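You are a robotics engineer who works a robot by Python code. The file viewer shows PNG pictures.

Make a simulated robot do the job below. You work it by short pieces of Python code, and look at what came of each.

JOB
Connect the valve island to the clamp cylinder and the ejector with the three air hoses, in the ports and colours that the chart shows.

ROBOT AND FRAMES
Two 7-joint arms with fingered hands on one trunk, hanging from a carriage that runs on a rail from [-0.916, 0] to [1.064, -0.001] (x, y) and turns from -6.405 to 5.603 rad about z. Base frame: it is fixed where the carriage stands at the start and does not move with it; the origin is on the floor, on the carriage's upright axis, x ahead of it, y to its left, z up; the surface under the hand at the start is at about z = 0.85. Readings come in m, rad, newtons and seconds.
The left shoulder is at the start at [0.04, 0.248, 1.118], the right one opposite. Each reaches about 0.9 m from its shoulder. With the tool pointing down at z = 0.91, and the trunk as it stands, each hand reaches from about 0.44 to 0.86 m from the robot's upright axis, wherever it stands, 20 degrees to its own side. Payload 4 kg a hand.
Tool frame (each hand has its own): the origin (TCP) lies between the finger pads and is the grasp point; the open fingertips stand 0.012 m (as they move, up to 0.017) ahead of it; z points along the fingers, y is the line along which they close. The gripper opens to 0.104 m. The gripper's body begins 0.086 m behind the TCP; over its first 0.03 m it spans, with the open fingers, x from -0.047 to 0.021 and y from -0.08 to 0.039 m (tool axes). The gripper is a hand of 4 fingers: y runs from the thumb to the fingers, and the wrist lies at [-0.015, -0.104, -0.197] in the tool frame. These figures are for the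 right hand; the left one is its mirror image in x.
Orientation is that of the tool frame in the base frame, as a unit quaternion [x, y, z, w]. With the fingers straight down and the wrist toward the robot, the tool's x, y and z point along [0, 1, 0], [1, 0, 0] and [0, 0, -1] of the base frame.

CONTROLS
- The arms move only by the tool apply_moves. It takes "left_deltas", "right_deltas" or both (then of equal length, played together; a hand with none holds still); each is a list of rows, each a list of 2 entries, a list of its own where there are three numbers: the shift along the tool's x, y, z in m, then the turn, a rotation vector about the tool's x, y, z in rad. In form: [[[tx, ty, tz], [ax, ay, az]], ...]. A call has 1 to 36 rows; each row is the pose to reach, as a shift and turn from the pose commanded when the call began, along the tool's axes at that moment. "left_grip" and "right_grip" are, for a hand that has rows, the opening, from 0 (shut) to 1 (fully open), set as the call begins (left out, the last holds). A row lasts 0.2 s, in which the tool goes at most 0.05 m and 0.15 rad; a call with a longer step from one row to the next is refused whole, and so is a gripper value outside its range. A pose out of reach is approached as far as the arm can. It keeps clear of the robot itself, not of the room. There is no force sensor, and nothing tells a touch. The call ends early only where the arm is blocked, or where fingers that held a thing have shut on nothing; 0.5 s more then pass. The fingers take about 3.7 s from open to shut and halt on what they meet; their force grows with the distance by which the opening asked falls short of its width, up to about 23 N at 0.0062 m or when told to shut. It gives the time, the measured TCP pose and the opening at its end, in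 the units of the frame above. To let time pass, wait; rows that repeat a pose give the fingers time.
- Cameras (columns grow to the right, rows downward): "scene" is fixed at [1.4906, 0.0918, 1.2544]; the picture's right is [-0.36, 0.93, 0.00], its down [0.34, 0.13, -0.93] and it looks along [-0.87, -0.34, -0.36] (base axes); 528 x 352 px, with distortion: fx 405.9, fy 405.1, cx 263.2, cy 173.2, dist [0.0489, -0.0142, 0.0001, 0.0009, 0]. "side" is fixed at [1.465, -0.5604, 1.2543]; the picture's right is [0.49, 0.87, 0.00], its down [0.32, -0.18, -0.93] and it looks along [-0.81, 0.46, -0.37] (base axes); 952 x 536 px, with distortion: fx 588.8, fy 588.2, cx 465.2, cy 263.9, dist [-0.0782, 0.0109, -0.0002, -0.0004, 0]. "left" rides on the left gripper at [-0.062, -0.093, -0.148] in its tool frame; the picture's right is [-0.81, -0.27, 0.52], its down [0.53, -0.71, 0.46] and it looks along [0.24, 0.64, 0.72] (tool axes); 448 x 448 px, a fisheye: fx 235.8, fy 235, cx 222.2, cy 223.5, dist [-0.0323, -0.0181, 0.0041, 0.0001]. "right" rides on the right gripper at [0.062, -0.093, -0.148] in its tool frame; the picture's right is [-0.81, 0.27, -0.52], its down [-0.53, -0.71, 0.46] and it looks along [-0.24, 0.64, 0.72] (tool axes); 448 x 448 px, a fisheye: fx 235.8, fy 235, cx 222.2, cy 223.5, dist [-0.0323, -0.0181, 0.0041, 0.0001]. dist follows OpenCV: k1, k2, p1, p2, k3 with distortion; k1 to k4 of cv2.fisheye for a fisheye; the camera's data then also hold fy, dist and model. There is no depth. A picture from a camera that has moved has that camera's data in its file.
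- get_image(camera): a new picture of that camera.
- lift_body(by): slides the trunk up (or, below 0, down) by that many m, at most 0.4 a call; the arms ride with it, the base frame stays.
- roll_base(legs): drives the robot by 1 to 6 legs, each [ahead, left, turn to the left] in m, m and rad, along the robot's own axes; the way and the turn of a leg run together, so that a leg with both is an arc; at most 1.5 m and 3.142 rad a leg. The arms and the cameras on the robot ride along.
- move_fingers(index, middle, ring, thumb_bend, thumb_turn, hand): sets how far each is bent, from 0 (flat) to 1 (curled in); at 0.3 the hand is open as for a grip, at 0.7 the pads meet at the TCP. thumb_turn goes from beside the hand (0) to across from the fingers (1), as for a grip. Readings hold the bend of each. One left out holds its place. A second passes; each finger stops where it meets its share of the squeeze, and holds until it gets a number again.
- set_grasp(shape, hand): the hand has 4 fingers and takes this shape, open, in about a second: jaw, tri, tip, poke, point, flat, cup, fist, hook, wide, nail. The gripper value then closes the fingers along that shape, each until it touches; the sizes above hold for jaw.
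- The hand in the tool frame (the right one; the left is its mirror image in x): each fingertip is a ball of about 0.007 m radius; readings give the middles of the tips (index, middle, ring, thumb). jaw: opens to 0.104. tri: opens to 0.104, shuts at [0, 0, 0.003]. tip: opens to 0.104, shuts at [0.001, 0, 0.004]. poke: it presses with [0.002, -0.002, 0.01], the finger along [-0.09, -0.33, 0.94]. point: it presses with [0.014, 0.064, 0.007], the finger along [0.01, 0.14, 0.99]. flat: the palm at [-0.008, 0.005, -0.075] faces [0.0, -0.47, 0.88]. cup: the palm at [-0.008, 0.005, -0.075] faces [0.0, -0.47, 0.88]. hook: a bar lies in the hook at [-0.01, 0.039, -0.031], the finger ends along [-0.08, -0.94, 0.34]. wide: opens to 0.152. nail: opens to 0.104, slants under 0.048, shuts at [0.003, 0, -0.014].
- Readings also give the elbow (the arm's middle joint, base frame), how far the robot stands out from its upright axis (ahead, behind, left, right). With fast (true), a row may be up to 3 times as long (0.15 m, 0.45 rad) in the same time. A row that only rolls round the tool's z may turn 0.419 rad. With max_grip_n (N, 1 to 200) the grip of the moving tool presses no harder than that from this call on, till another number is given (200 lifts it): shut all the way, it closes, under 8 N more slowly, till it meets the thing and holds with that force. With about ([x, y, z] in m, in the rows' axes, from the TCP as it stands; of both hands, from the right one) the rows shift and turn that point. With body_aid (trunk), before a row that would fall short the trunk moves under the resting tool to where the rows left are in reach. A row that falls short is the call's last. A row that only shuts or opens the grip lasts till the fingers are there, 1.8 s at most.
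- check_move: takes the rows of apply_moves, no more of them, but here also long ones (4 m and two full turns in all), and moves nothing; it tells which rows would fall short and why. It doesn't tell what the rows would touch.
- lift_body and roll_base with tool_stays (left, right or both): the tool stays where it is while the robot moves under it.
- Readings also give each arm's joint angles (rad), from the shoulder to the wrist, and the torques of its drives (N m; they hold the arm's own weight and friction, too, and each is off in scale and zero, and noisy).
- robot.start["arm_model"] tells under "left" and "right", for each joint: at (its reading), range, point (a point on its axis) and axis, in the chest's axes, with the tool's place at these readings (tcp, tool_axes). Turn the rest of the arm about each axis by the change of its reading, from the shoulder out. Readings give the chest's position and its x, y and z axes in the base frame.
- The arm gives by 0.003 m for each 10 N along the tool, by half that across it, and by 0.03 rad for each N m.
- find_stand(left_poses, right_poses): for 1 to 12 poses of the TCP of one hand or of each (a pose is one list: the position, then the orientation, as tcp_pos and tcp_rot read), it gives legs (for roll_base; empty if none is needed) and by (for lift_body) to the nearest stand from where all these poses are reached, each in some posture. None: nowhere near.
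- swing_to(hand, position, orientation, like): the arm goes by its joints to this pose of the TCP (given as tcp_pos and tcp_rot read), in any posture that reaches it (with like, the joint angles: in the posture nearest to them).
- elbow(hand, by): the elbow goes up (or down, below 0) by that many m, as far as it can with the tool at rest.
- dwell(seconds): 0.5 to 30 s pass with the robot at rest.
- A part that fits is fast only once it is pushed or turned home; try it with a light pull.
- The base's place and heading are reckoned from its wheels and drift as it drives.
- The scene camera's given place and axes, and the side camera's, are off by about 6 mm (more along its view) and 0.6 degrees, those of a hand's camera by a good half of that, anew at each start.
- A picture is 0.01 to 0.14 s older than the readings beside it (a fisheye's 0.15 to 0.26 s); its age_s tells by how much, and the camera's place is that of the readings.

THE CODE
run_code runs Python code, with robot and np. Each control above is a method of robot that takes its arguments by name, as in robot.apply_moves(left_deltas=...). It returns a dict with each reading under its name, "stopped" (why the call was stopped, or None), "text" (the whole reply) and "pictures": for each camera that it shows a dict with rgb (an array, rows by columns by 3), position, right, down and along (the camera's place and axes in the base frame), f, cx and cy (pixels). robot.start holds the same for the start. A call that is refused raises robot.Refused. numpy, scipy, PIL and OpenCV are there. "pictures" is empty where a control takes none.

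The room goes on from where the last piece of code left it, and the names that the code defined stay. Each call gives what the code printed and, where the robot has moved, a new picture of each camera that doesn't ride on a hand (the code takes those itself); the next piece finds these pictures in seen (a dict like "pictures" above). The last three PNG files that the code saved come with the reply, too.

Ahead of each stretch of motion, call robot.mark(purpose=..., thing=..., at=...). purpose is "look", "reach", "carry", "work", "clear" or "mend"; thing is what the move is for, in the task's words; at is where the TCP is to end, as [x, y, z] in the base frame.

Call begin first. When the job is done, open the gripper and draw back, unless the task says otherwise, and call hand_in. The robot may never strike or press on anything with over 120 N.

Request:
begin()

```text
The code runs in /workdir/runs/start0.
clock: 0.0
left_tcp_pos: [0.5726, 0.0058, 1.1911]
left_tcp_rot: [0.707, 0.707, 0.0, 0.0]
left_opening: 0.1038
left_shape: jaw
left_bend: [0.3, 0.3, 0.3, 0.3, 0.97]
left_fingertips: [[-0.0066, 0.0579, 0.0035], [0.0111, 0.0592, 0.0038], [0.0276, 0.0599, 0.0003], [0.0, -0.0589, 0.002]]
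left_joint angles: [1.6, 0.098, -0.806, 1.41, 0.766, -2.011, 0.873]
left_joint torques: [19.85, 0.22, 6.05, 1.64, -0.43, 0.39, 0.01]
left_elbow: [0.3616, 0.257, 1.1481]
right_tcp_pos: [0.3692, -0.382, 1.152]
right_tcp_rot: [0.707, 0.707, 0.0, 0.0]
right_opening: 0.1037
right_shape: jaw
right_bend: [0.3, 0.3, 0.3, 0.3, 0.97]
right_fingertips: [[0.0053, 0.0584, 0.0025], [-0.0112, 0.0592, 0.0043], [-0.0274, 0.0589, -0.0004], [-0.0003, -0.0586, 0.0024]]
right_joint angles: [0.733, 2.168, -0.201, 2.227, 2.019, -1.155, 0.471]
right_joint torques: [2.64, 7.34, 5.95, -5.47, -0.23, 0.65, 0.05]
right_elbow: [-0.0547, -0.5183, 1.2725]
trunk travel left (down, up): [-0.24, 0.523]
robot x, y, heading: [0.0005, 0.0037, -0.003]
stands out: [0.648, 0.129, 0.334, 0.601]
chest position: [0.0001, -0.0001, 1.1178]
chest axes: [[1.0, 0.0, 0.0], [0.0, 1.0, 0.0], [0.0, 0.0, 1.0]]
at 0 s; pictures: scene, side
```

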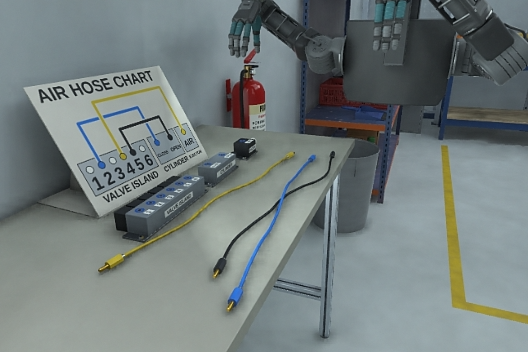

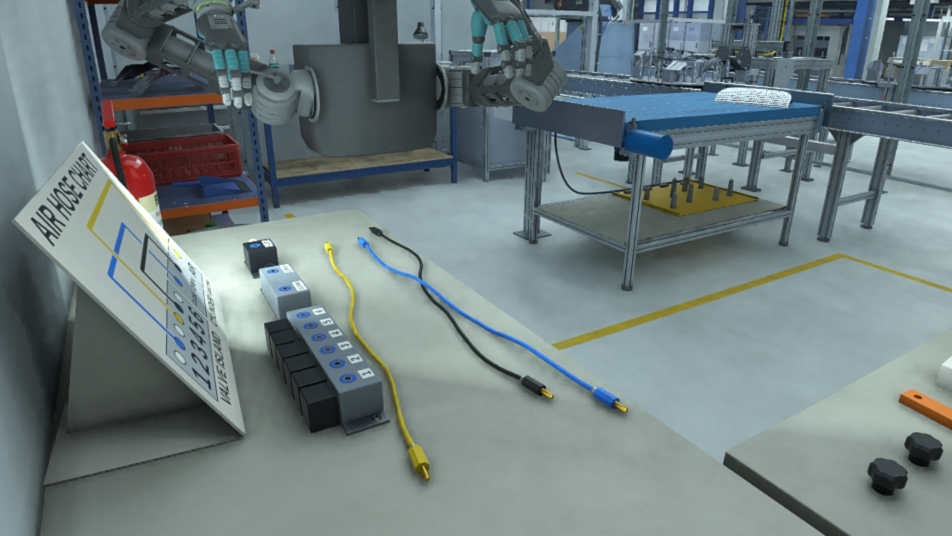

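```python
import cv2, json
from PIL import Image
s=robot.start
print(s.keys())
for k,p in s['pictures'].items():
    print(k,{a:(b if a!='rgb' else b.shape) for a,b in p.items()})
print(s['arm_model'])
def save(name,img,scale=1,crop=None):
    if crop: img=img[crop[1]:crop[3],crop[0]:crop[2]]
    if scale!=1: img=cv2.resize(img,None,fx=scale,fy=scale,interpolation=cv2.INTER_CUBIC)
    Image.fromarray(img).save(name)
save('a.png',s['pictures']['scene']['rgb'],5,(10,50,280,260))
L=robot.get_image(camera='left'); R=robot.get_image(camera='right')
print(L.keys())
save('l.png',L['pictures']['left']['rgb'],2); save('r.png',R['pictures']['right']['rgb'],2)
```

```text
dict_keys(['stopped', 'text', 'clock', 'left_tcp_pos', 'left_tcp_rot', 'left_opening', 'left_shape', 'left_bend', 'left_fingertips', 'left_joint angles', 'left_joint torques', 'left_elbow', 'right_tcp_pos', 'right_tcp_rot', 'right_opening', 'right_shape', 'right_bend', 'right_fingertips', 'right_joint angles', 'right_joint torques', 'right_elbow', 'trunk travel left (down, up)', 'robot x, y, heading', 'stands out', 'chest position', 'chest axes', 'pictures', 'arm_model'])
scene {'position': array([1.4906, 0.0918, 1.2544]), 'right': array([-0.3643,  0.9313,  0.    ]), 'down': array([ 0.3356,  0.1313, -0.9328]), 'along': array([-0.8687, -0.3398, -0.3604]), 'f': 405.9, 'cx': 263.2, 'cy': 173.2, 'fy': 405.1, 'dist': array([ 0.0489, -0.0142,  0.0001,  0.0009,  0.    ]), 'model': 'radial', 'age_s': 0.033, 'rgb': (352, 528, 3)}
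right {'position': array([ 0.2781, -0.3188,  1.3002]), 'right': array([ 0.2757, -0.8104,  0.5171]), 'down': array([-0.7129, -0.5332, -0.4554]), 'along': array([ 0.6448, -0.2431, -0.7247]), 'f': 235.8, 'cx': 222.2, 'cy': 223.5, 'fy': 235.0, 'dist': array([-0.0323, -0.0181,  0.0041,  0.0001]), 'model': 'fisheye', 'age_s': 0.205, 'rgb': (448, 448, 3)}
left {'position': array([ 0.4791, -0.057 ,  1.3374]), 'right': array([-0.273 , -0.8099, -0.5191]), 'down': array([-0.7139,  0.5322, -0.455 ]), 'along': array([ 0.6449,  0.2463, -0.7236]), 'f': 235.8, 'cx': 222.2, 'cy': 223.5, 'fy': 235.0, 'dist': array([-0.0323, -0.0181,  0.0041,  0.0001]), 'model': 'fisheye', 'age_s': 0.213, 'rgb': (448, 448, 3)}
side {'position': array([ 1.465 , -0.5604,  1.2543]), 'right': array([0.4939, 0.8695, 0.    ]), 'down': array([ 0.3186, -0.181 , -0.9304]), 'along': array([-0.809 ,  0.4596, -0.3665]), 'f': 588.8, 'cx': 465.2, 'cy': 263.9, 'fy': 588.2, 'dist': array([-0.0782,  0.0109, -0.0002, -0.0004,  0.    ]), 'model': 'radial', 'age_s': 0.031, 'rgb': (536, 952, 3)}
{'left': {'at': [1.60029, 0.09844, -0.80634, 1.40953, 0.76655, -2.0101, 0.87232], 'range': [[-1.15192, 2.96706], [-0.40143, 2.56563], [-2.56563, 2.56563], [0.03491, 2.51327], [-2.86234, 2.86234], [-2.00713, 2.00713], [-3.00197, 3.00197]], 'point': [[0.04, 0.1765, 0.0], [0.04, 0.2483, 0.0], [0.1368, 0.2578, 0.0029], [0.3643, 0.2581, 0.0309], [0.4178, 0.1866, 0.1059], [0.4679, 0.0209, 0.2707], [0.501, 0.021, 0.2268]], 'axis': [[0.0, -1.0, 0.0], [-0.0294, 0.0, 0.9996], [-0.9947, -0.0983, -0.0293], [0.0893, -0.6887, -0.7195], [-0.2096, 0.6932, -0.6896], [-0.6112, -0.6434, -0.461], [-0.6017, -0.0008, 0.7987]], 'slides': [False, False, False, False, False, False, False], 'tcp': [0.5724, 0.0061, 0.0735], 'tool_axes': [[-0.0008, 1.0, 0.0003],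 [1.0, 0.0008, -0.0001], [-0.0001, 0.0003, -1.0]]}, 'right': {'at': [0.73321, 2.16857, -0.20019, 2.22687, 2.01882, -1.15541, 0.47194], 'range': [[-1.15192, 2.96706], [-0.40143, 2.56563], [-2.56563, 2.56563], [0.03491, 2.51327], [-2.86234, 2.86234], [-2.00713, 2.00713], [-3.00197, 3.00197]], 'point': [[0.04, -0.1765, 0.0], [0.04, -0.2483, 0.0], [0.0033, -0.3287, 0.0407], [-0.0564, -0.5199, 0.1521], [0.0507, -0.4954, 0.1912], [0.2643, -0.3961, 0.2313], [0.2974, -0.3961, 0.1874]], 'axis': [[0.0, -1.0, 0.0], [-0.743, 0.0, -0.6692], [-0.3766, -0.8266, 0.4181], [-0.3944, 0.5515, 0.735], [0.8939, 0.4156, 0.1679], [0.3627, -0.8908, 0.2736], [0.6016, -0.0004, -0.7988]], 'slides': [False, False, False, False, False, False, False], 'tcp': [0.3687, -0.3812, 0.0341], 'tool_axes': [[0.0005, 1.0, -0.0001], [1.0, -0.0005, -0.0003], [-0.0003, -0.0001, -1.0]]}}
dict_keys(['stopped', 'text', 'taken', 'pictures'])
at 0 s; pictures: a.png, l.png, r.png
```

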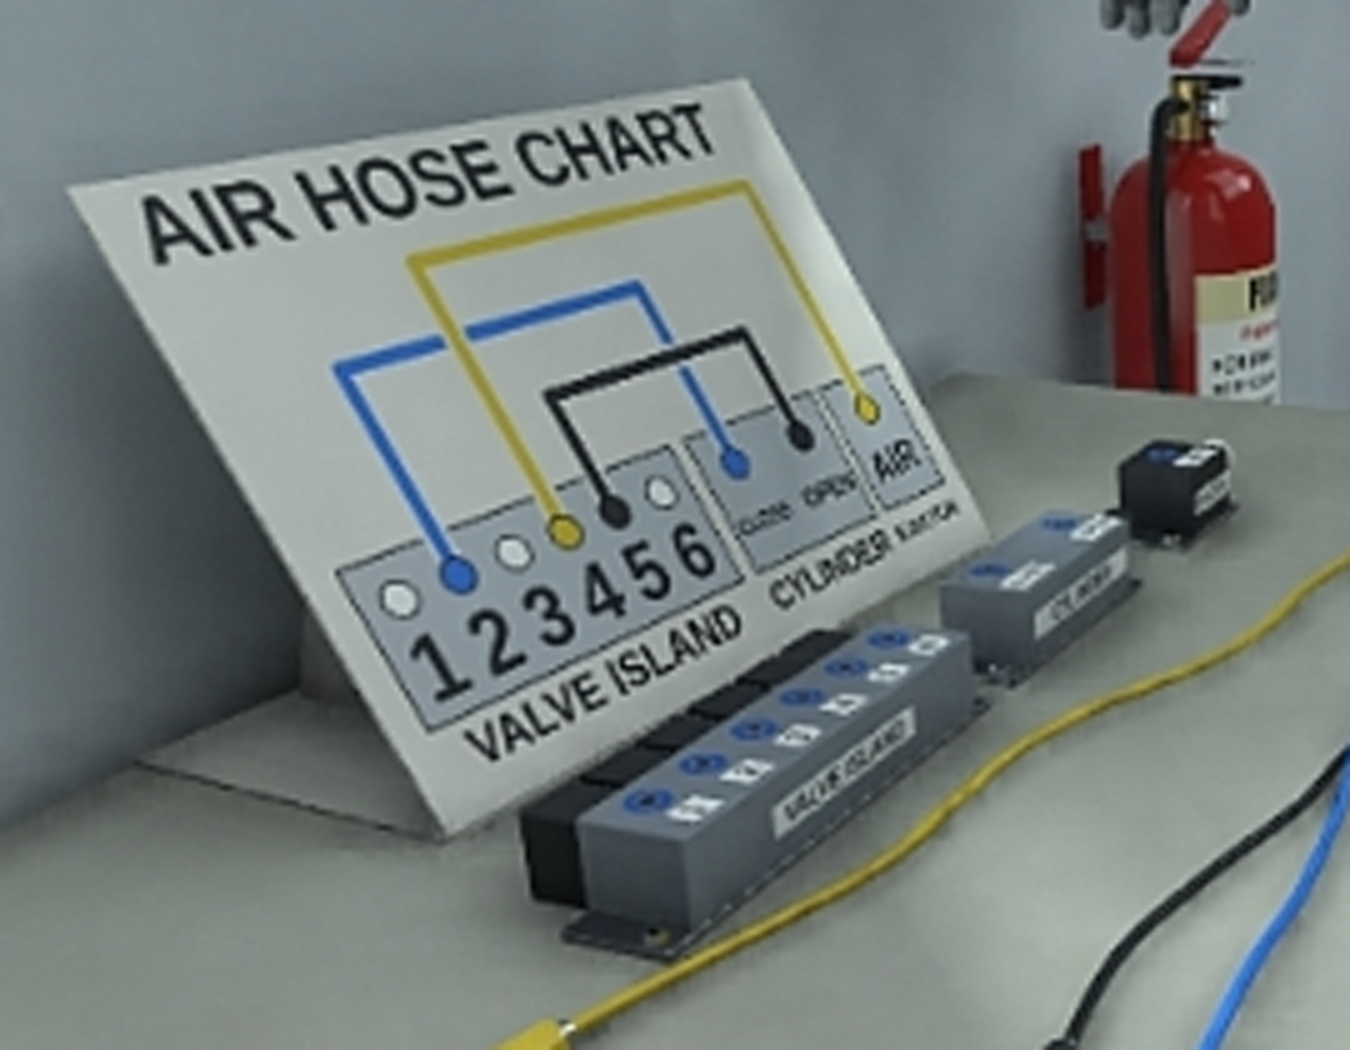

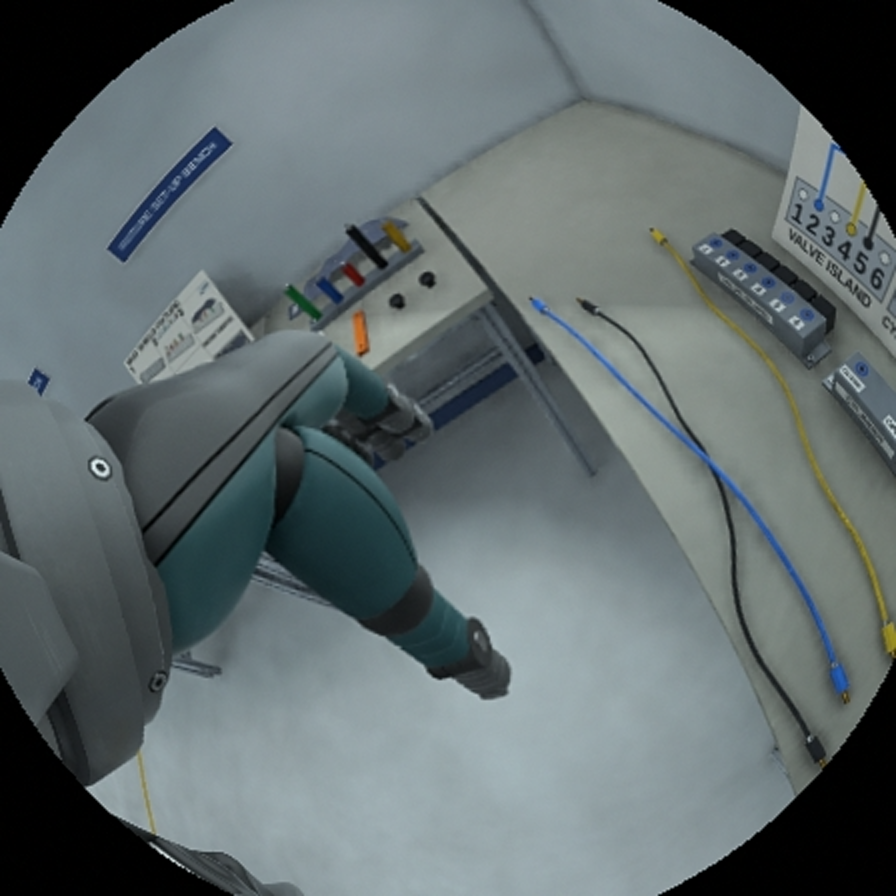

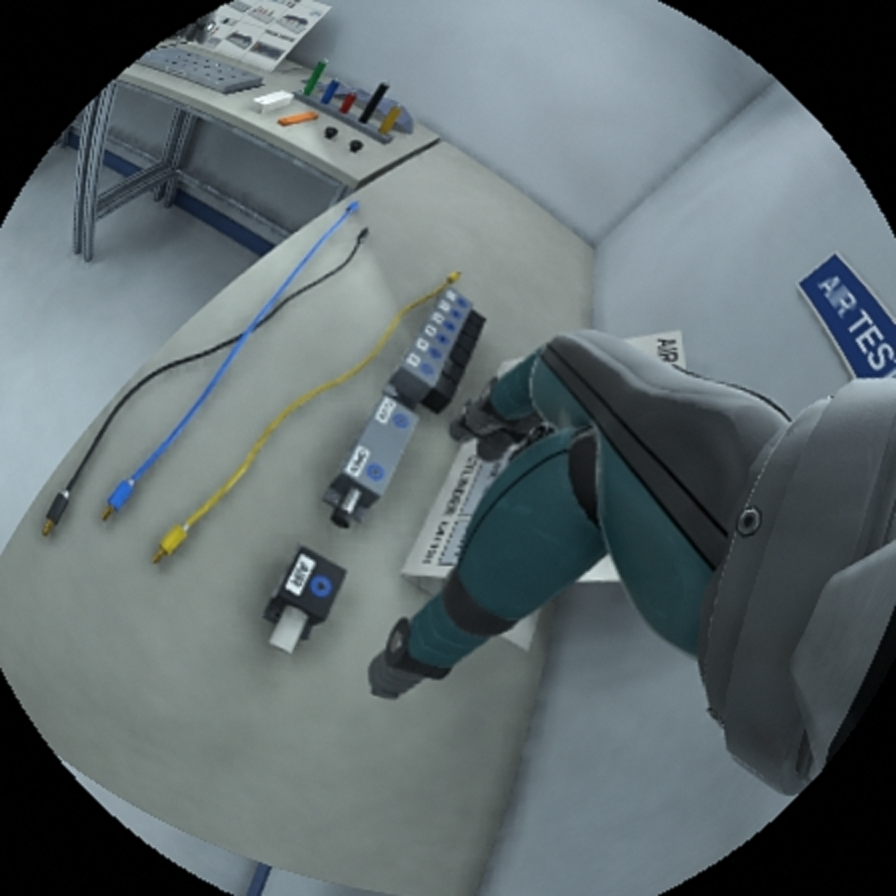

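```python
from scipy.spatial.transform import Rotation as Rot
np.set_printoptions(precision=4,suppress=True,linewidth=160)
def grab(cam,n=6):
    acc=None
    for i in range(n):
        p=robot.get_image(camera=cam)['pictures'][cam]
        acc=p['rgb'].astype(np.float32) if acc is None else acc+p['rgb']
    p=dict(p); p['rgb']=(acc/n).round().astype(np.uint8); return p
def Kof(p): return np.array([[p['f'],0,p['cx']],[0,p['fy'],p['cy']],[0,0,1.]])
def Rof(p): return np.array([p['right'],p['down'],p['along']]).T
def ray(p,uv):
    pts=np.array(uv,float).reshape(-1,1,2)
    if p['model']=='fisheye': n=cv2.fisheye.undistortPoints(pts,Kof(p),np.array(p['dist'],float))
    else: n=cv2.undistortPoints(pts,Kof(p),np.array(p['dist'],float))
    d=Rof(p)@np.array([n[0,0,0],n[0,0,1],1.]); return np.array(p['position']),d/np.linalg.norm(d)
def proj(p,X):
    X=np.atleast_2d(np.array(X,float)); c=(X-p['position'])@Rof(p)
    if p['model']=='fisheye': uv,_=cv2.fisheye.projectPoints(c.reshape(-1,1,3),np.zeros(3),np.zeros(3),Kof(p),np.array(p['dist'],float))
    else: uv,_=cv2.projectPoints(c.reshape(-1,1,3),np.zeros(3),np.zeros(3),Kof(p),np.array(p['dist'],float))
    return uv.reshape(-1,2)
def onz(p,uv,z):
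    o,d=ray(p,uv); return o+d*(z-o[2])/d[2]
def tri(obs):
    A=np.zeros((3,3));b=np.zeros(3)
    for p,uv in obs:
        o,d=ray(p,uv); M=np.eye(3)-np.outer(d,d); A+=M;b+=M@o
    X=np.linalg.solve(A,b)
    return X,[ (proj(p,X)[0]-uv).round(1) for p,uv in obs]
def zoom(name,p,crop,scale,step=10,marks=None):
    img=p['rgb'][crop[1]:crop[3],crop[0]:crop[2]]
    img=np.ascontiguousarray(cv2.resize(img,None,fx=scale,fy=scale,interpolation=cv2.INTER_CUBIC))
    f=lambda u,v:(int(round((u-crop[0]+.5)*scale-.5)),int(round((v-crop[1]+.5)*scale-.5)))
    for u in range((crop[0]//step+1)*step,crop[2],step):
        x=f(u,0)[0]; cv2.line(img,(x,0),(x,8),(255,0,0),1); cv2.putText(img,str(u),(x-12,20),0,0.4,(255,0,0),1)
    for v in range((crop[1]//step+1)*step,crop[3],step):
        y=f(0,v)[1]; cv2.line(img,(0,y),(8,y),(255,0,0),1); cv2.putText(img,str(v),(10,y+4),0,0.4,(255,0,0),1)
    if marks is not None:
        for m in marks: cv2.drawMarker(img,f(*m),(255,0,255),cv2.MARKER_CROSS,9,1)
    if name: Image.fromarray(img).save(name)
    return img
P0={c:grab(c,8) for c in ['scene','side','left','right']}
zoom('a.png',P0['side'],(230,220,410,440),6)
zoom('b.png',P0['side'],(390,360,640,495),6)
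zoom('c.png',P0['right'],(10,180,220,340),7)
```

```text
at 0 s; pictures: a.png, b.png, c.png
```

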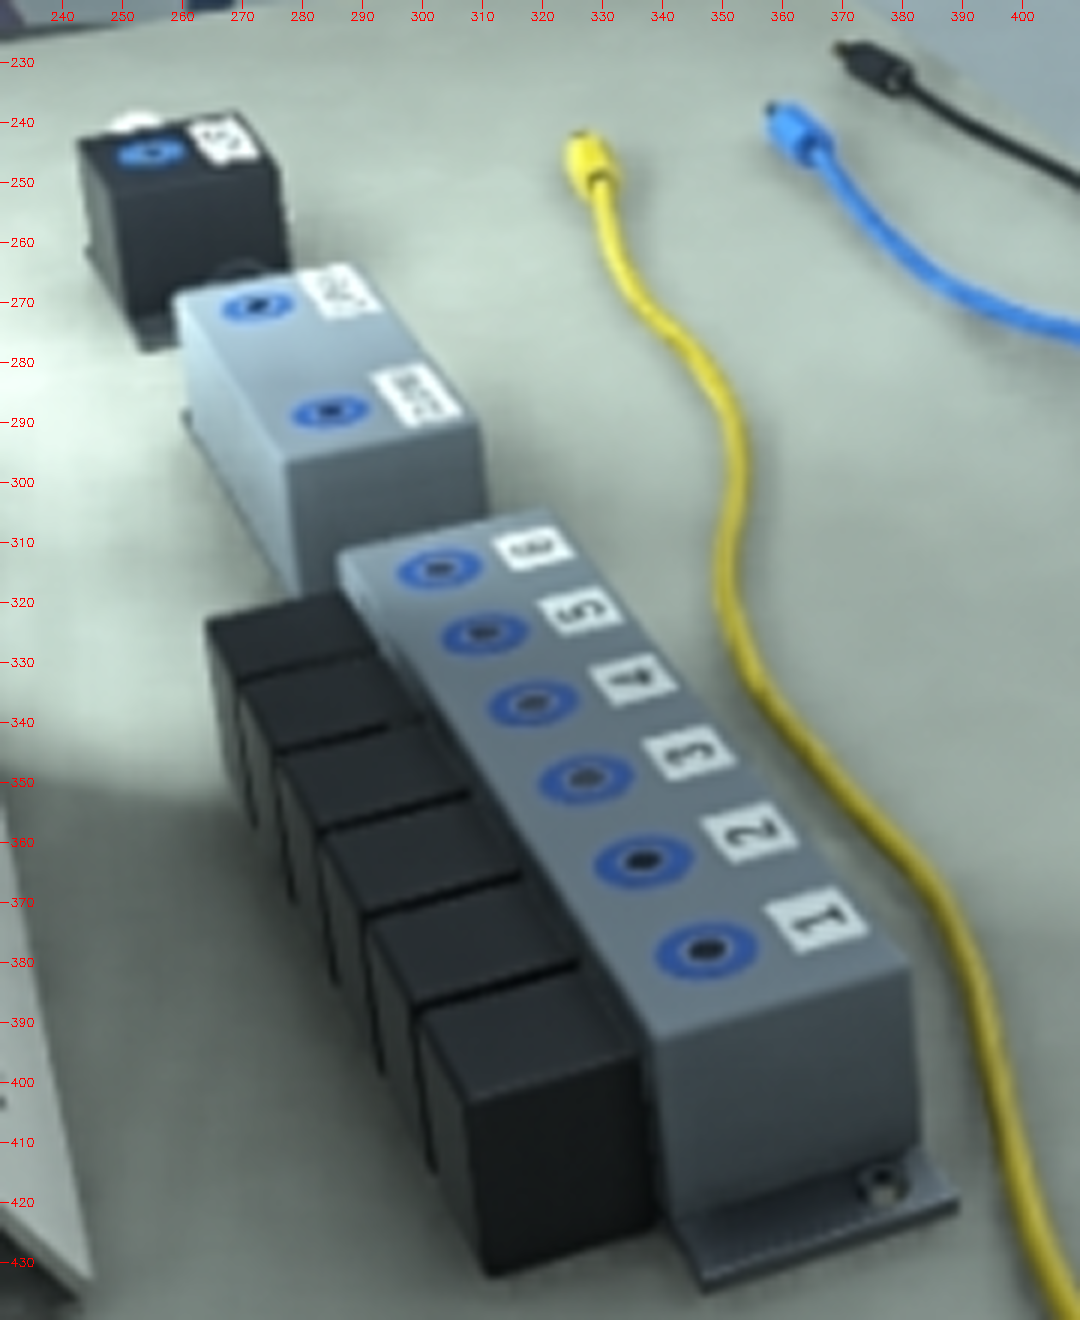

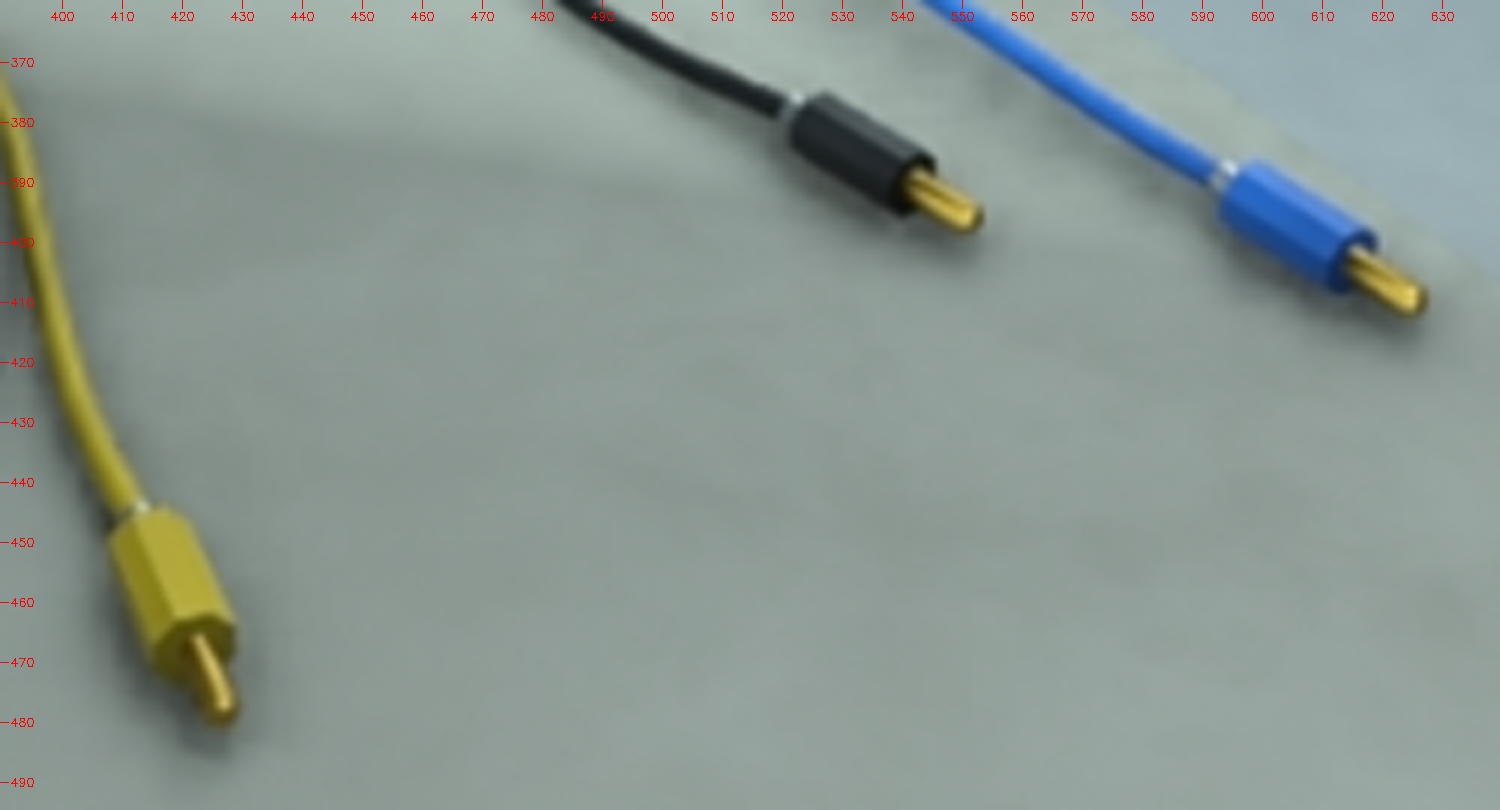

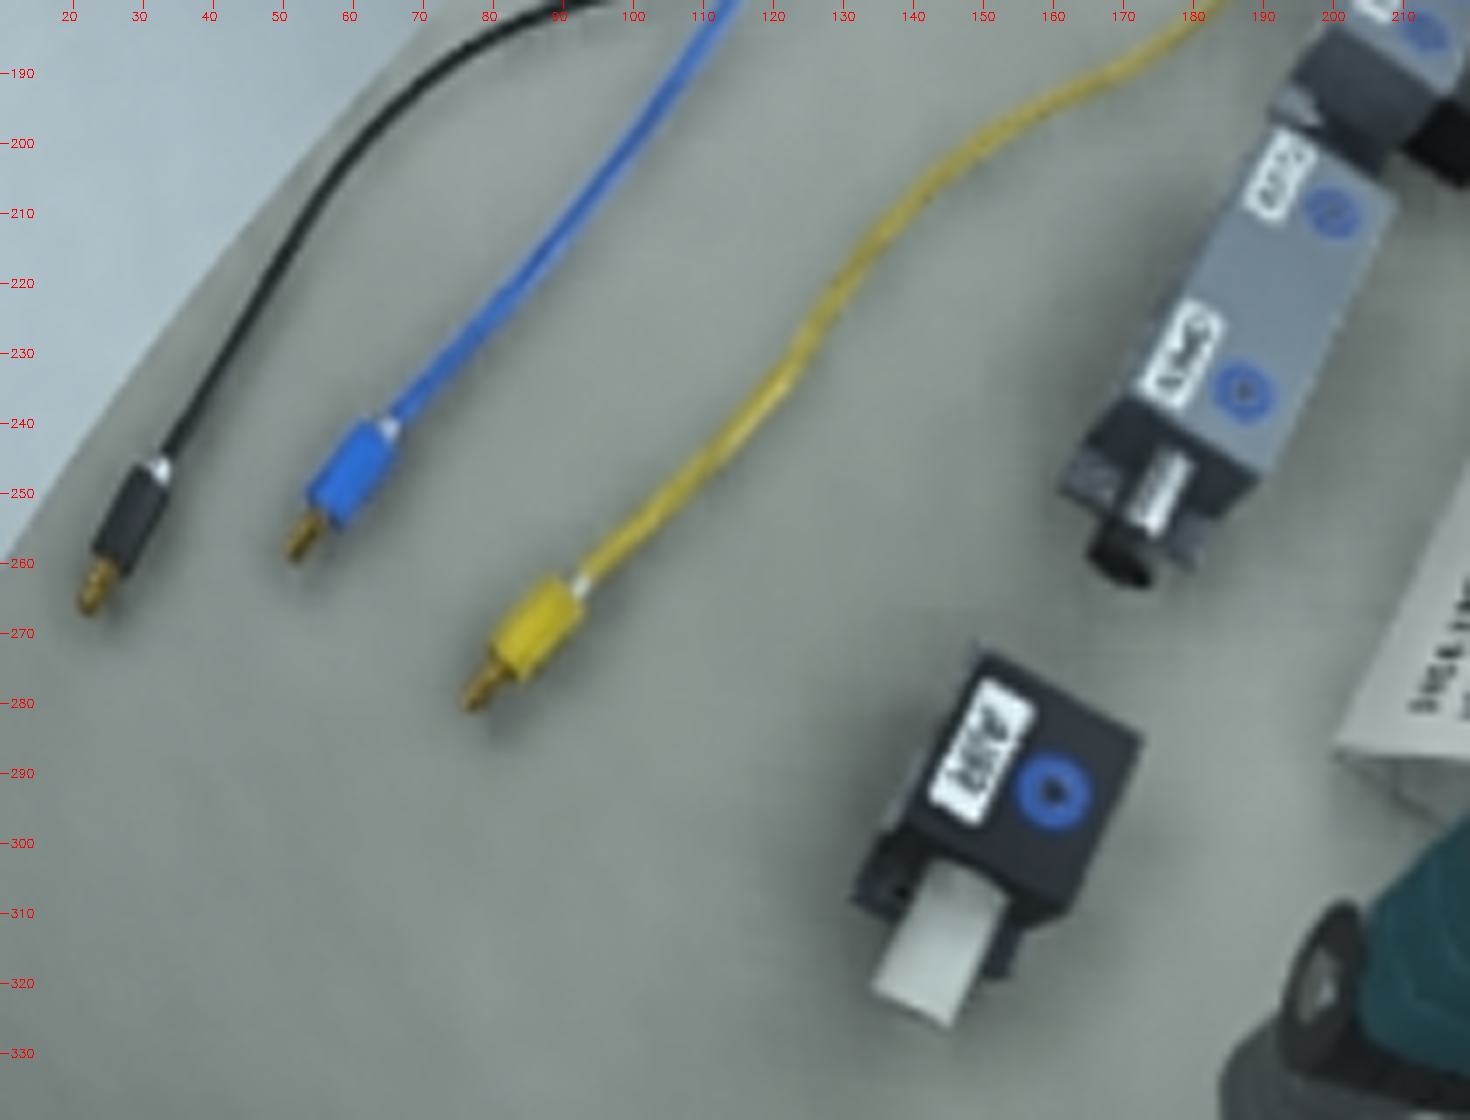

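```python
zoom('a.png',P0['scene'],(90,130,345,320),6)
zoom('b.png',P0['left'],(255,105,448,245),7)
a=zoom(None,P0['left'],(385,295,448,395),9); b=zoom(None,P0['right'],(160,95,250,195),9)
Image.fromarray(np.hstack([a,b])).save('c.png')
```

```text
at 0 s; pictures: a.png, b.png, c.png
```

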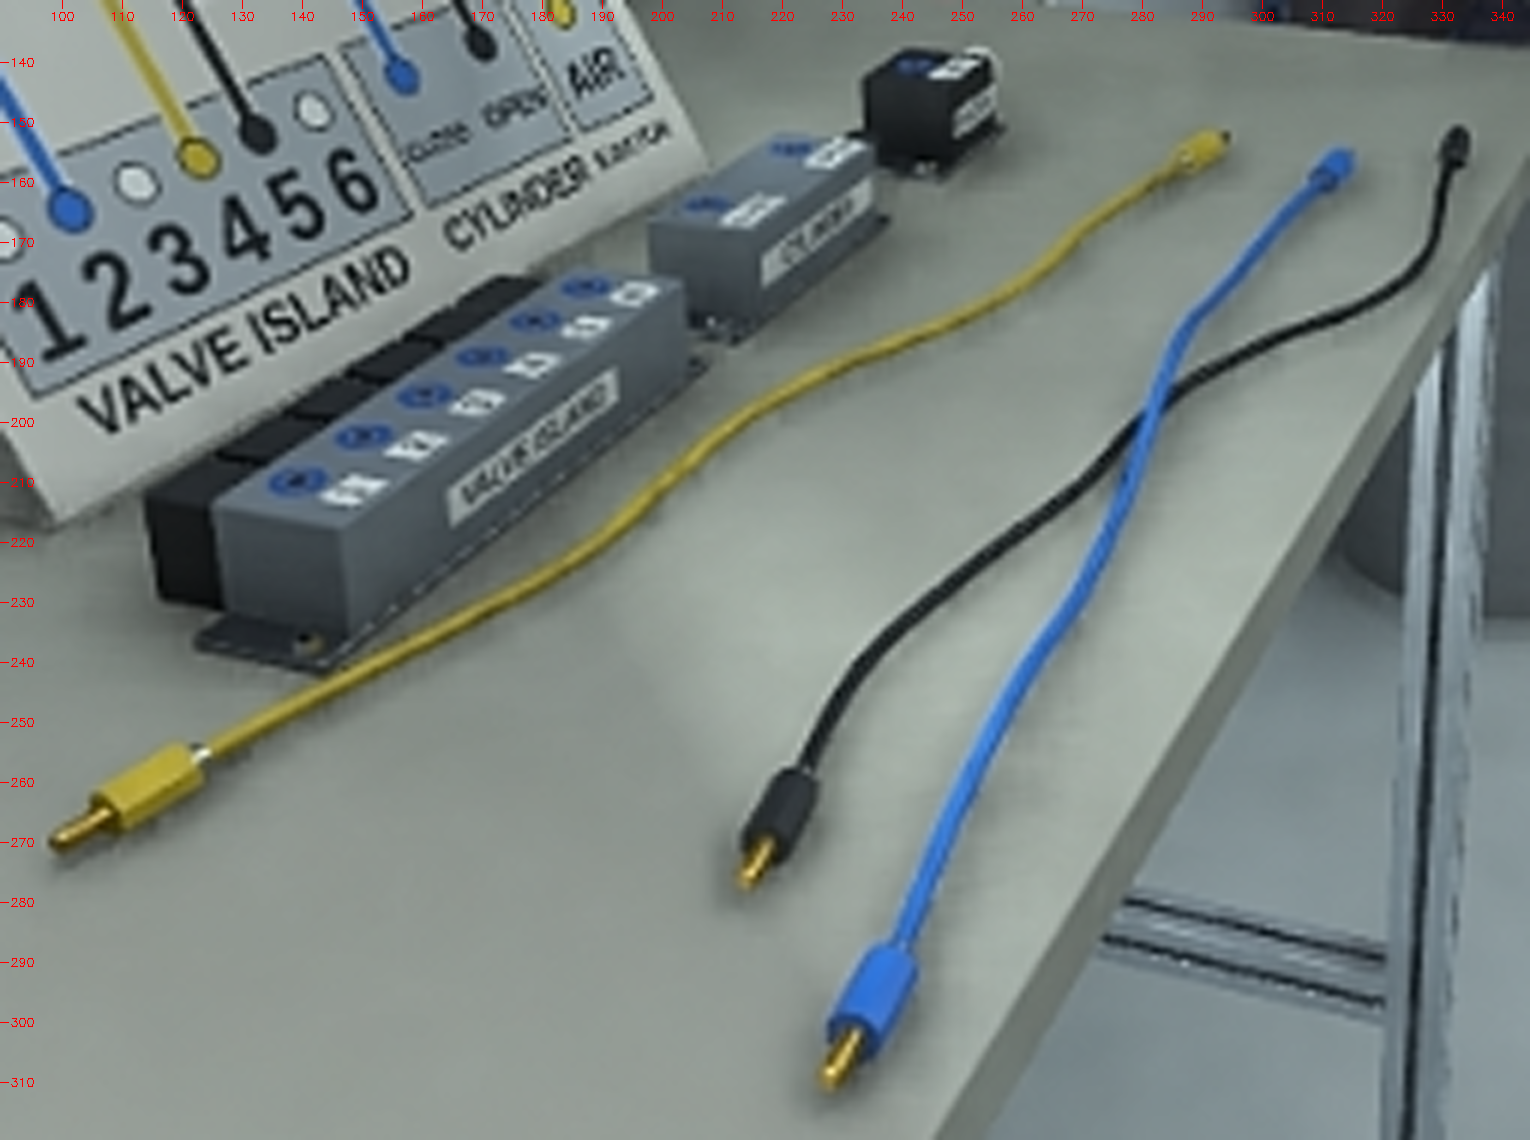

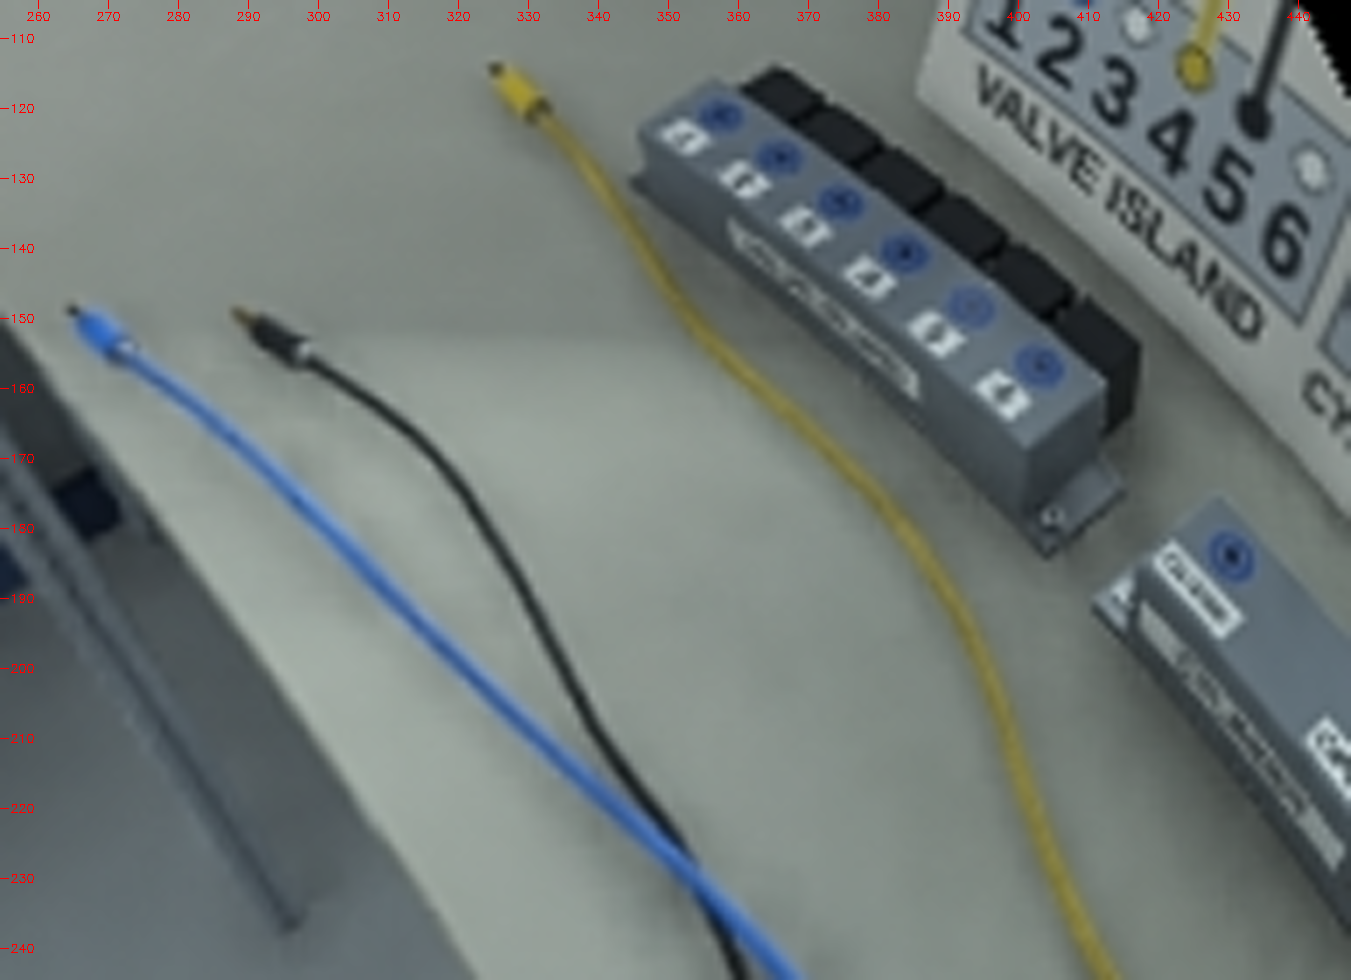

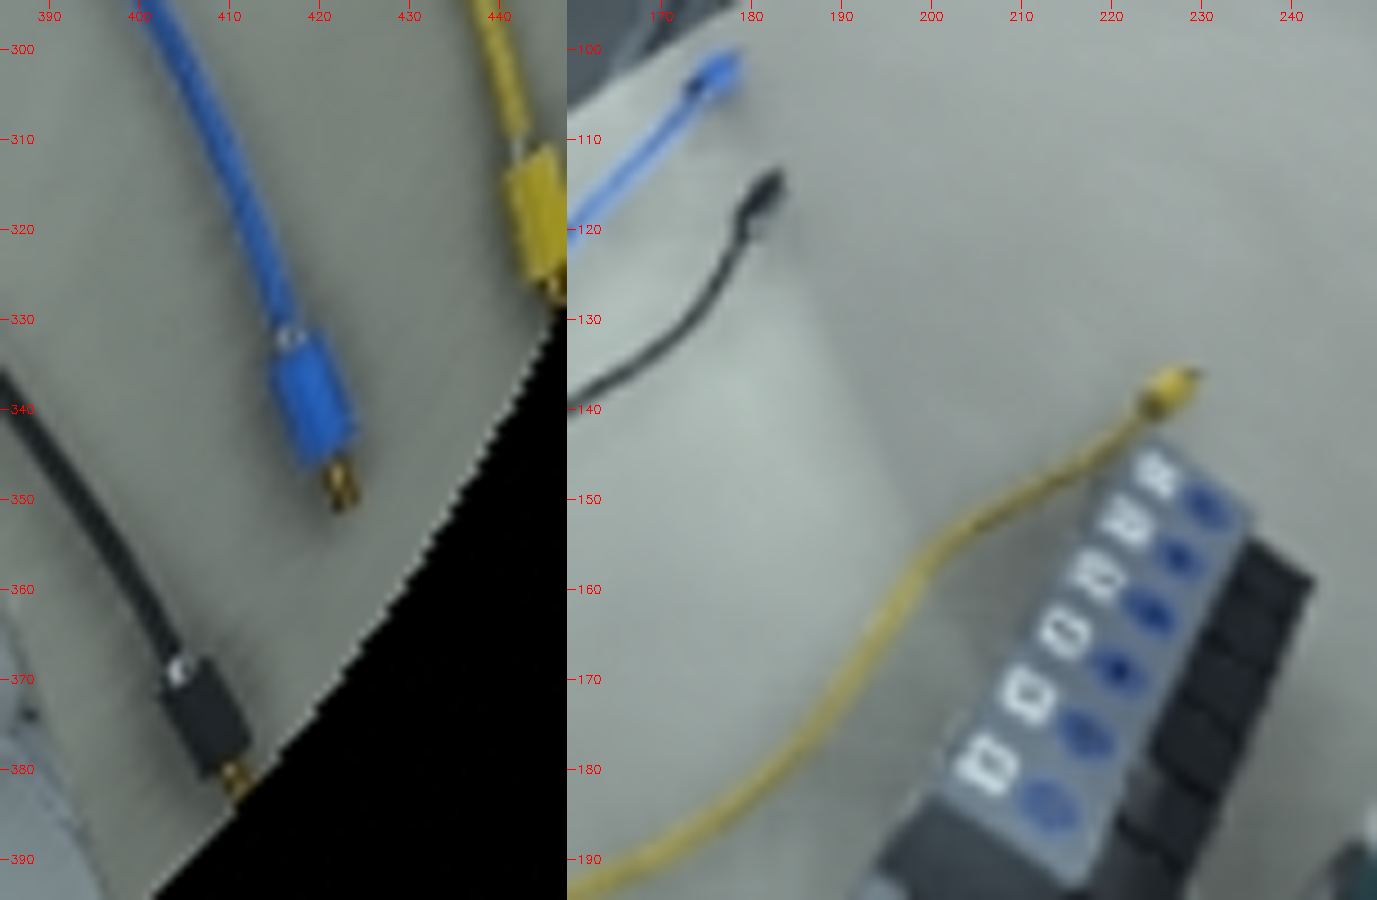

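```python
from scipy.optimize import least_squares
def Z(c,s): return lambda x,y: np.array([(x+.5)/s-.5+c[0],(y+.5)/s-.5+c[1]])
sa=Z((230,220),6); sb=Z((390,360),6); ra=Z((10,180),7); sc=Z((90,130),6); la=Z((255,105),7); lb=Z((385,295),9); rb=lambda x,y:Z((160,95),9)(x-567,y)
O={
'p1':{'side':sa(706,950),'scene':sc(298,482),'left':la(720,115),'right':rb(1205,505)},
'p2':{'side':sa(643,861),'scene':sc(363,436),'left':la(779,157),'right':rb(1179,556)},
'p3':{'side':sa(586,779),'scene':sc(425,395),'left':la(840,203),'right':rb(1150,612)},
'p4':{'side':sa(533,703),'scene':sc(482,357),'left':la(905,253),'right':rb(1118,671)},
'p5':{'side':sa(485,633),'scene':sc(535,321),'left':la(970,307),'right':rb(1085,736)},
'p6':{'side':sa(440,568),'scene':sc(585,287),'left':la(1040,366),'right':rb(1048,807)},
'close':{'side':sa(330,411),'scene':sc(706,205),'left':la(1232,556),'right':ra(1333,213)},
'open':{'side':sa(257,305),'scene':sc(792,149),'right':ra(1243,392)},
'air':{'side':sa(151,153),'scene':sc(914,64),'right':ra(1053,792)},
'yF_tip':{'side':sb(223,712),'scene':sc(58,842),'left':la(495,69)},
'yF_col':{'side':sb(135,510),'scene':sc(203,754),'left':la(540,111)},
'kF_tip':{'side':sb(970,218),'scene':sc(748,879),'left':la(238,315)},
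'kF_col':{'side':sb(793,108),'scene':sc(806,767),'left':la(304,351)},
'bF_tip':{'side':sb(1413,300),'scene':sc(832,1078),'left':la(73,311)},
'bF_col':{'side':sb(1224,178),'scene':sc(901,943),'left':la(123,349)},
'yN_tip':{'right':ra(472,703),'scene':sc(1226,137)},
'yN_col':{'right':ra(581,585),'side':sa(598,180),'scene':sc(1184,160),'left':lb(518,148)},
'bN_tip':{'right':ra(296,552),'left':lb(344,502)},
'bN_col':{'right':ra(387,428),'side':sa(817,150),'scene':sc(1322,177),'left':lb(291,335)},
'kN_tip':{'right':ra(89,606),'side':sa(841,49)},
'kN_col':{'right':ra(160,468),'side':sa(897,79),'scene':sc(1452,160),'left':lb(181,669)},
'ctl':{'side':sa(650,1037),'scene':sc(213,507),'left':la(718,79)},
'ctr':{'side':sa(911,964),'scene':sc(344,528),'left':la(637,128)},
'cbr':{'side':sa(548,507),'scene':sc(686,279),'left':la(1027,449),'right':rb(935,795)},
'cbl':{'side':sa(336,551),'left':la(1106,382),'right':rb(1082,893)},
}
for k,o in O.items(): print(k,*tri([(P0[c],uv) for c,uv in o.items()]))
def corr(p,x):
    q=dict(p); R=Rof(p); q['position']=np.array(p['position'])+R@x[:3]; R2=R@Rot.from_rotvec(x[3:]).as_matrix()
    q['right'],q['down'],q['along']=R2.T; return q
cams=['scene','side','left','right']; names=list(O)
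sig={'scene':[.004,.004,.007]+[.007]*3,'side':[.004,.004,.007]+[.007]*3,'left':[.002,.002,.004]+[.004]*3,'right':[.002,.002,.004]+[.004]*3}
def res(x):
    r=[];C={}
    for i,c in enumerate(cams): C[c]=corr(P0[c],x[6*i:6*i+6]); r+=list(x[6*i:6*i+6]/sig[c])
    for j,k in enumerate(names):
        for c,uv in O[k].items(): r+=list((proj(C[c],x[24+3*j:27+3*j])[0]-uv)/(0.2 if j<9 else .5))
    return np.array(r)
x0=np.r_[np.zeros(24),np.concatenate([tri([(P0[c],uv) for c,uv in O[k].items()])[0] for k in names])]
so=least_squares(res,x0,x_scale=.001); print(so.cost)
CC={c:so.x[6*i:6*i+6] for i,c in enumerate(cams)}; print(CC)
W={k:so.x[24+3*j:27+3*j] for j,k in enumerate(names)}
for k in W: print(k,W[k])
```

```text
p1 [ 0.9142 -0.3921  0.8979] [array([ 5.3, -1.6]), array([0.4, 2. ]), array([ 1.9, -1.2]), array([0.2, 0.1])]
p2 [ 0.8782 -0.3925  0.898 ] [array([ 5. , -1.3]), array([0.6, 2.2]), array([ 2. , -1.4]), array([ 0.3, -0. ])]
p3 [ 0.8421 -0.3927  0.8978] [array([ 4.8, -1. ]), array([0.7, 2.1]), array([ 2.1, -1.4]), array([ 0.4, -0.1])]
p4 [ 0.8059 -0.3928  0.8979] [array([ 4.6, -0.8]), array([0.8, 2. ]), array([ 2.1, -1.4]), array([ 0.5, -0.1])]
p5 [ 0.7702 -0.393   0.898 ] [array([ 4.5, -0.6]), array([0.8, 2. ]), array([ 2.2, -1.5]), array([ 0.6, -0.1])]
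p6 [ 0.7337 -0.3932  0.8982] [array([ 4.2, -0.6]), array([0.9, 2. ]), array([ 2.1, -1.5]), array([ 0.7, -0.1])]
close [ 0.6341 -0.3938  0.8986] [array([ 4. , -0.2]), array([1. , 1.9]), array([ 2.3, -1.9]), array([1. , 0.1])]
open [ 0.5524 -0.396   0.9007] [array([ 2.2, -1.3]), array([0.4, 0.9]), array([2.1, 1.2])]
air [ 0.414  -0.3967  0.9019] [array([ 2.1, -1.4]), array([0.6, 1.1]), array([2.9, 1.4])]
yF_tip [ 1.0582 -0.3668  0.8581] [array([ 4.7, -3.6]), array([0.3, 2.9]), array([ 1.7, -1. ])]
yF_col [ 1.0105 -0.3584  0.8613] [array([ 5.9, -2.8]), array([-0.5,  1.9]), array([ 1.9, -0.6])]
kF_tip [ 1.0064 -0.1799  0.8596] [array([ 2.4, -3.1]), array([1.3, 2.7]), array([ 1.8, -0.9])]
kF_col [ 0.9595 -0.1883  0.8637] [array([ 3.4, -4.3]), array([-0. ,  2.8]), array([ 2.1, -0.5])]
bF_tip [ 1.0698 -0.1239  0.8596] [array([ 1.5, -3.7]), array([1.6, 3.2]), array([ 1.6, -0.8])]
bF_col [ 1.0225 -0.1291  0.8633] [array([ 2.3, -4.6]), array([0.4, 3.2]), array([ 1.8, -0.5])]
yN_tip [ 0.3598 -0.2488  0.8677] [array([0.6, 0.2]), array([ 0.4, -0. ])]
yN_col [ 0.4057 -0.2552  0.8635] [array([-0.3, -0.1]), array([ 3.4, -0.7]), array([0.7, 1.8]), array([ 4. , -2.5])]
bN_tip [ 0.3657 -0.1764  0.8495] [array([-0.9,  0.3]), array([ 0.2, -1.1])]
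bN_col [ 0.4099 -0.1835  0.8645] [array([-0.2, -0.2]), array([ 2.3, -1.6]), array([0.8, 2. ]), array([ 3.7, -2. ])]
kN_tip [ 0.3124 -0.1402  0.863 ] [array([0.7, 1. ]), array([ 1. , -0.5])]
kN_col [ 0.3566 -0.1326  0.8645] [array([-0.5,  0.2]), array([ 2.7, -1.1]), array([0.7, 1.3]), array([ 3.9, -2.2])]
ctl [ 0.9344 -0.4101  0.8959] [array([ 5.3, -1.2]), array([0.1, 1.7]), array([ 1.8, -1.1])]
ctr [ 0.934  -0.3602  0.8966] [array([ 4.6, -2.1]), array([0.3, 2.1]), array([ 1.9, -1.1])]
cbr [ 0.7117 -0.3617  0.8977] [array([ 3.8, -0.9]), array([0.6, 2.1]), array([ 2.6, -1.6]), array([ 0.2, -0.4])]
cbl [ 0.714  -0.4118  0.8946] [array([4.7, 2. ]), array([ 2.1, -1.3]), array([-0.1, -0.2])]
26.745131291461533
{'scene': array([-0.0004,  0.0022, -0.0048, -0.0083,  0.005 ,  0.0073]), 'side': array([ 0.0032, -0.0001,  0.0067, -0.0016,  0.0046, -0.0086]), 'left': array([ 0.0015, -0.0007, -0.0012,  0.0013,  0.0023,  0.    ]), 'right': array([-0.0002, -0.0004, -0.0039, -0.0009, -0.0021, -0.0015])}
p1 [ 0.916  -0.39    0.8954]
p2 [ 0.8801 -0.3903  0.8953]
p3 [ 0.8439 -0.3903  0.895 ]
p4 [ 0.8077 -0.3904  0.8949]
p5 [ 0.7719 -0.3904  0.8948]
p6 [ 0.7355 -0.3905  0.8947]
close [ 0.6354 -0.3909  0.8944]
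open [ 0.5551 -0.3908  0.894 ]
air [ 0.4146 -0.3913  0.8931]
yF_tip [ 1.0612 -0.3648  0.857 ]
yF_col [ 1.0119 -0.3567  0.8587]
kF_tip [ 1.0107 -0.1783  0.8582]
kF_col [ 0.9625 -0.1865  0.8603]
bF_tip [ 1.0746 -0.1228  0.859 ]
bF_col [ 1.0263 -0.1275  0.8608]
yN_tip [ 0.359  -0.2433  0.8543]
yN_col [ 0.4052 -0.2517  0.8563]
bN_tip [ 0.3637 -0.1768  0.8539]
bN_col [ 0.4097 -0.1792  0.8567]
kN_tip [ 0.3102 -0.132   0.8556]
kN_col [ 0.3555 -0.1277  0.8564]
ctl [ 0.9359 -0.4076  0.8935]
ctr [ 0.9361 -0.3579  0.894 ]
cbr [ 0.7136 -0.3589  0.8938]
cbl [ 0.7142 -0.409   0.8939]
at 0 s; pictures: none, as the robot has not moved
```

```python
C0={c:corr(P0[c],CC[c]) for c in cams}
zoom('a.png',P0['side'],(90,0,330,135),6,20,marks=proj(C0['side'],[P0['right']['position'],s['right_tcp_pos']]))
zoom('b.png',P0['scene'],(215,0,528,115),5,20,marks=proj(C0['scene'],[P0['right']['position'],s['right_tcp_pos'],s['left_tcp_pos']]))
print('chart bottom L',tri([(C0['side'],(244.5,433)),(C0['scene'],(98,217))]))
print('chart top L',tri([(C0['side'],(13,220)),(C0['scene'],(23,87))]))
print('chart top R',tri([(C0['side'],(83,141)),(C0['scene'],(159,65))]))
print('chart bottom R',onz(C0['right'],ra(1335,750),.853))
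for uv in [(45,486),(40,530),(360,209),(723,463),(560,350),(180,236)]: print('side table',uv,onz(C0['side'],uv,.85))
for uv in [(354,139),(228,350),(200,125),(0,215)]: print('scene table',uv,onz(C0['scene'],uv,.85))
print('exting',tri([(C0['side'],(107,101)),(C0['scene'],(254,50))]))
print('trunk bottom',tri([(C0['side'],(436,148)),(C0['scene'],(442,104))]))
a=zoom(None,P0['side'],(400,435,440,490),16,5); b=zoom(None,P0['side'],(585,372,635,427),16,5)
Image.fromarray(np.hstack([a,b])).save('c.png')
```

```text
chart bottom L (array([ 0.9072, -0.5047,  0.8551]), [array([0.1, 0.5]), array([ 0.1, -0.2])])
chart top L (array([ 0.8886, -0.658 ,  1.1117]), [array([-0.2, -1.1]), array([-0. ,  0.5])])
chart top R (array([ 0.4698, -0.6232,  1.1111]), [array([-0.1, -0.7]), array([0. , 0.4])])
chart bottom R [ 0.4852 -0.4735  0.853 ]
side table (45, 486) [ 0.8953 -0.6941  0.85  ]
side table (40, 530) [ 0.9574 -0.6939  0.85  ]
side table (360, 209) [ 0.1457 -0.0941  0.85  ]
side table (723, 463) [ 1.185  -0.0902  0.85  ]
side table (560, 350) [ 0.919  -0.0926  0.85  ]
side table (180, 236) [ 0.1546 -0.5017  0.85  ]
scene table (354, 139) [ 0.1398 -0.0962  0.85  ]
scene table (228, 350) [ 1.1348 -0.0952  0.85  ]
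scene table (200, 125) [ 0.154  -0.6841  0.85  ]
scene table (0, 215) [ 0.9638 -0.7133  0.85  ]
exting (array([-0.2057, -0.6014,  1.1027]), [array([0.1, 0.6]), array([ 0. , -0.3])])
trunk bottom (array([0.0499, 0.1618, 0.9649]), [array([-0.1, -1.5]), array([-0.2,  1.3])])
at 0 s; pictures: a.png, b.png, c.png
```

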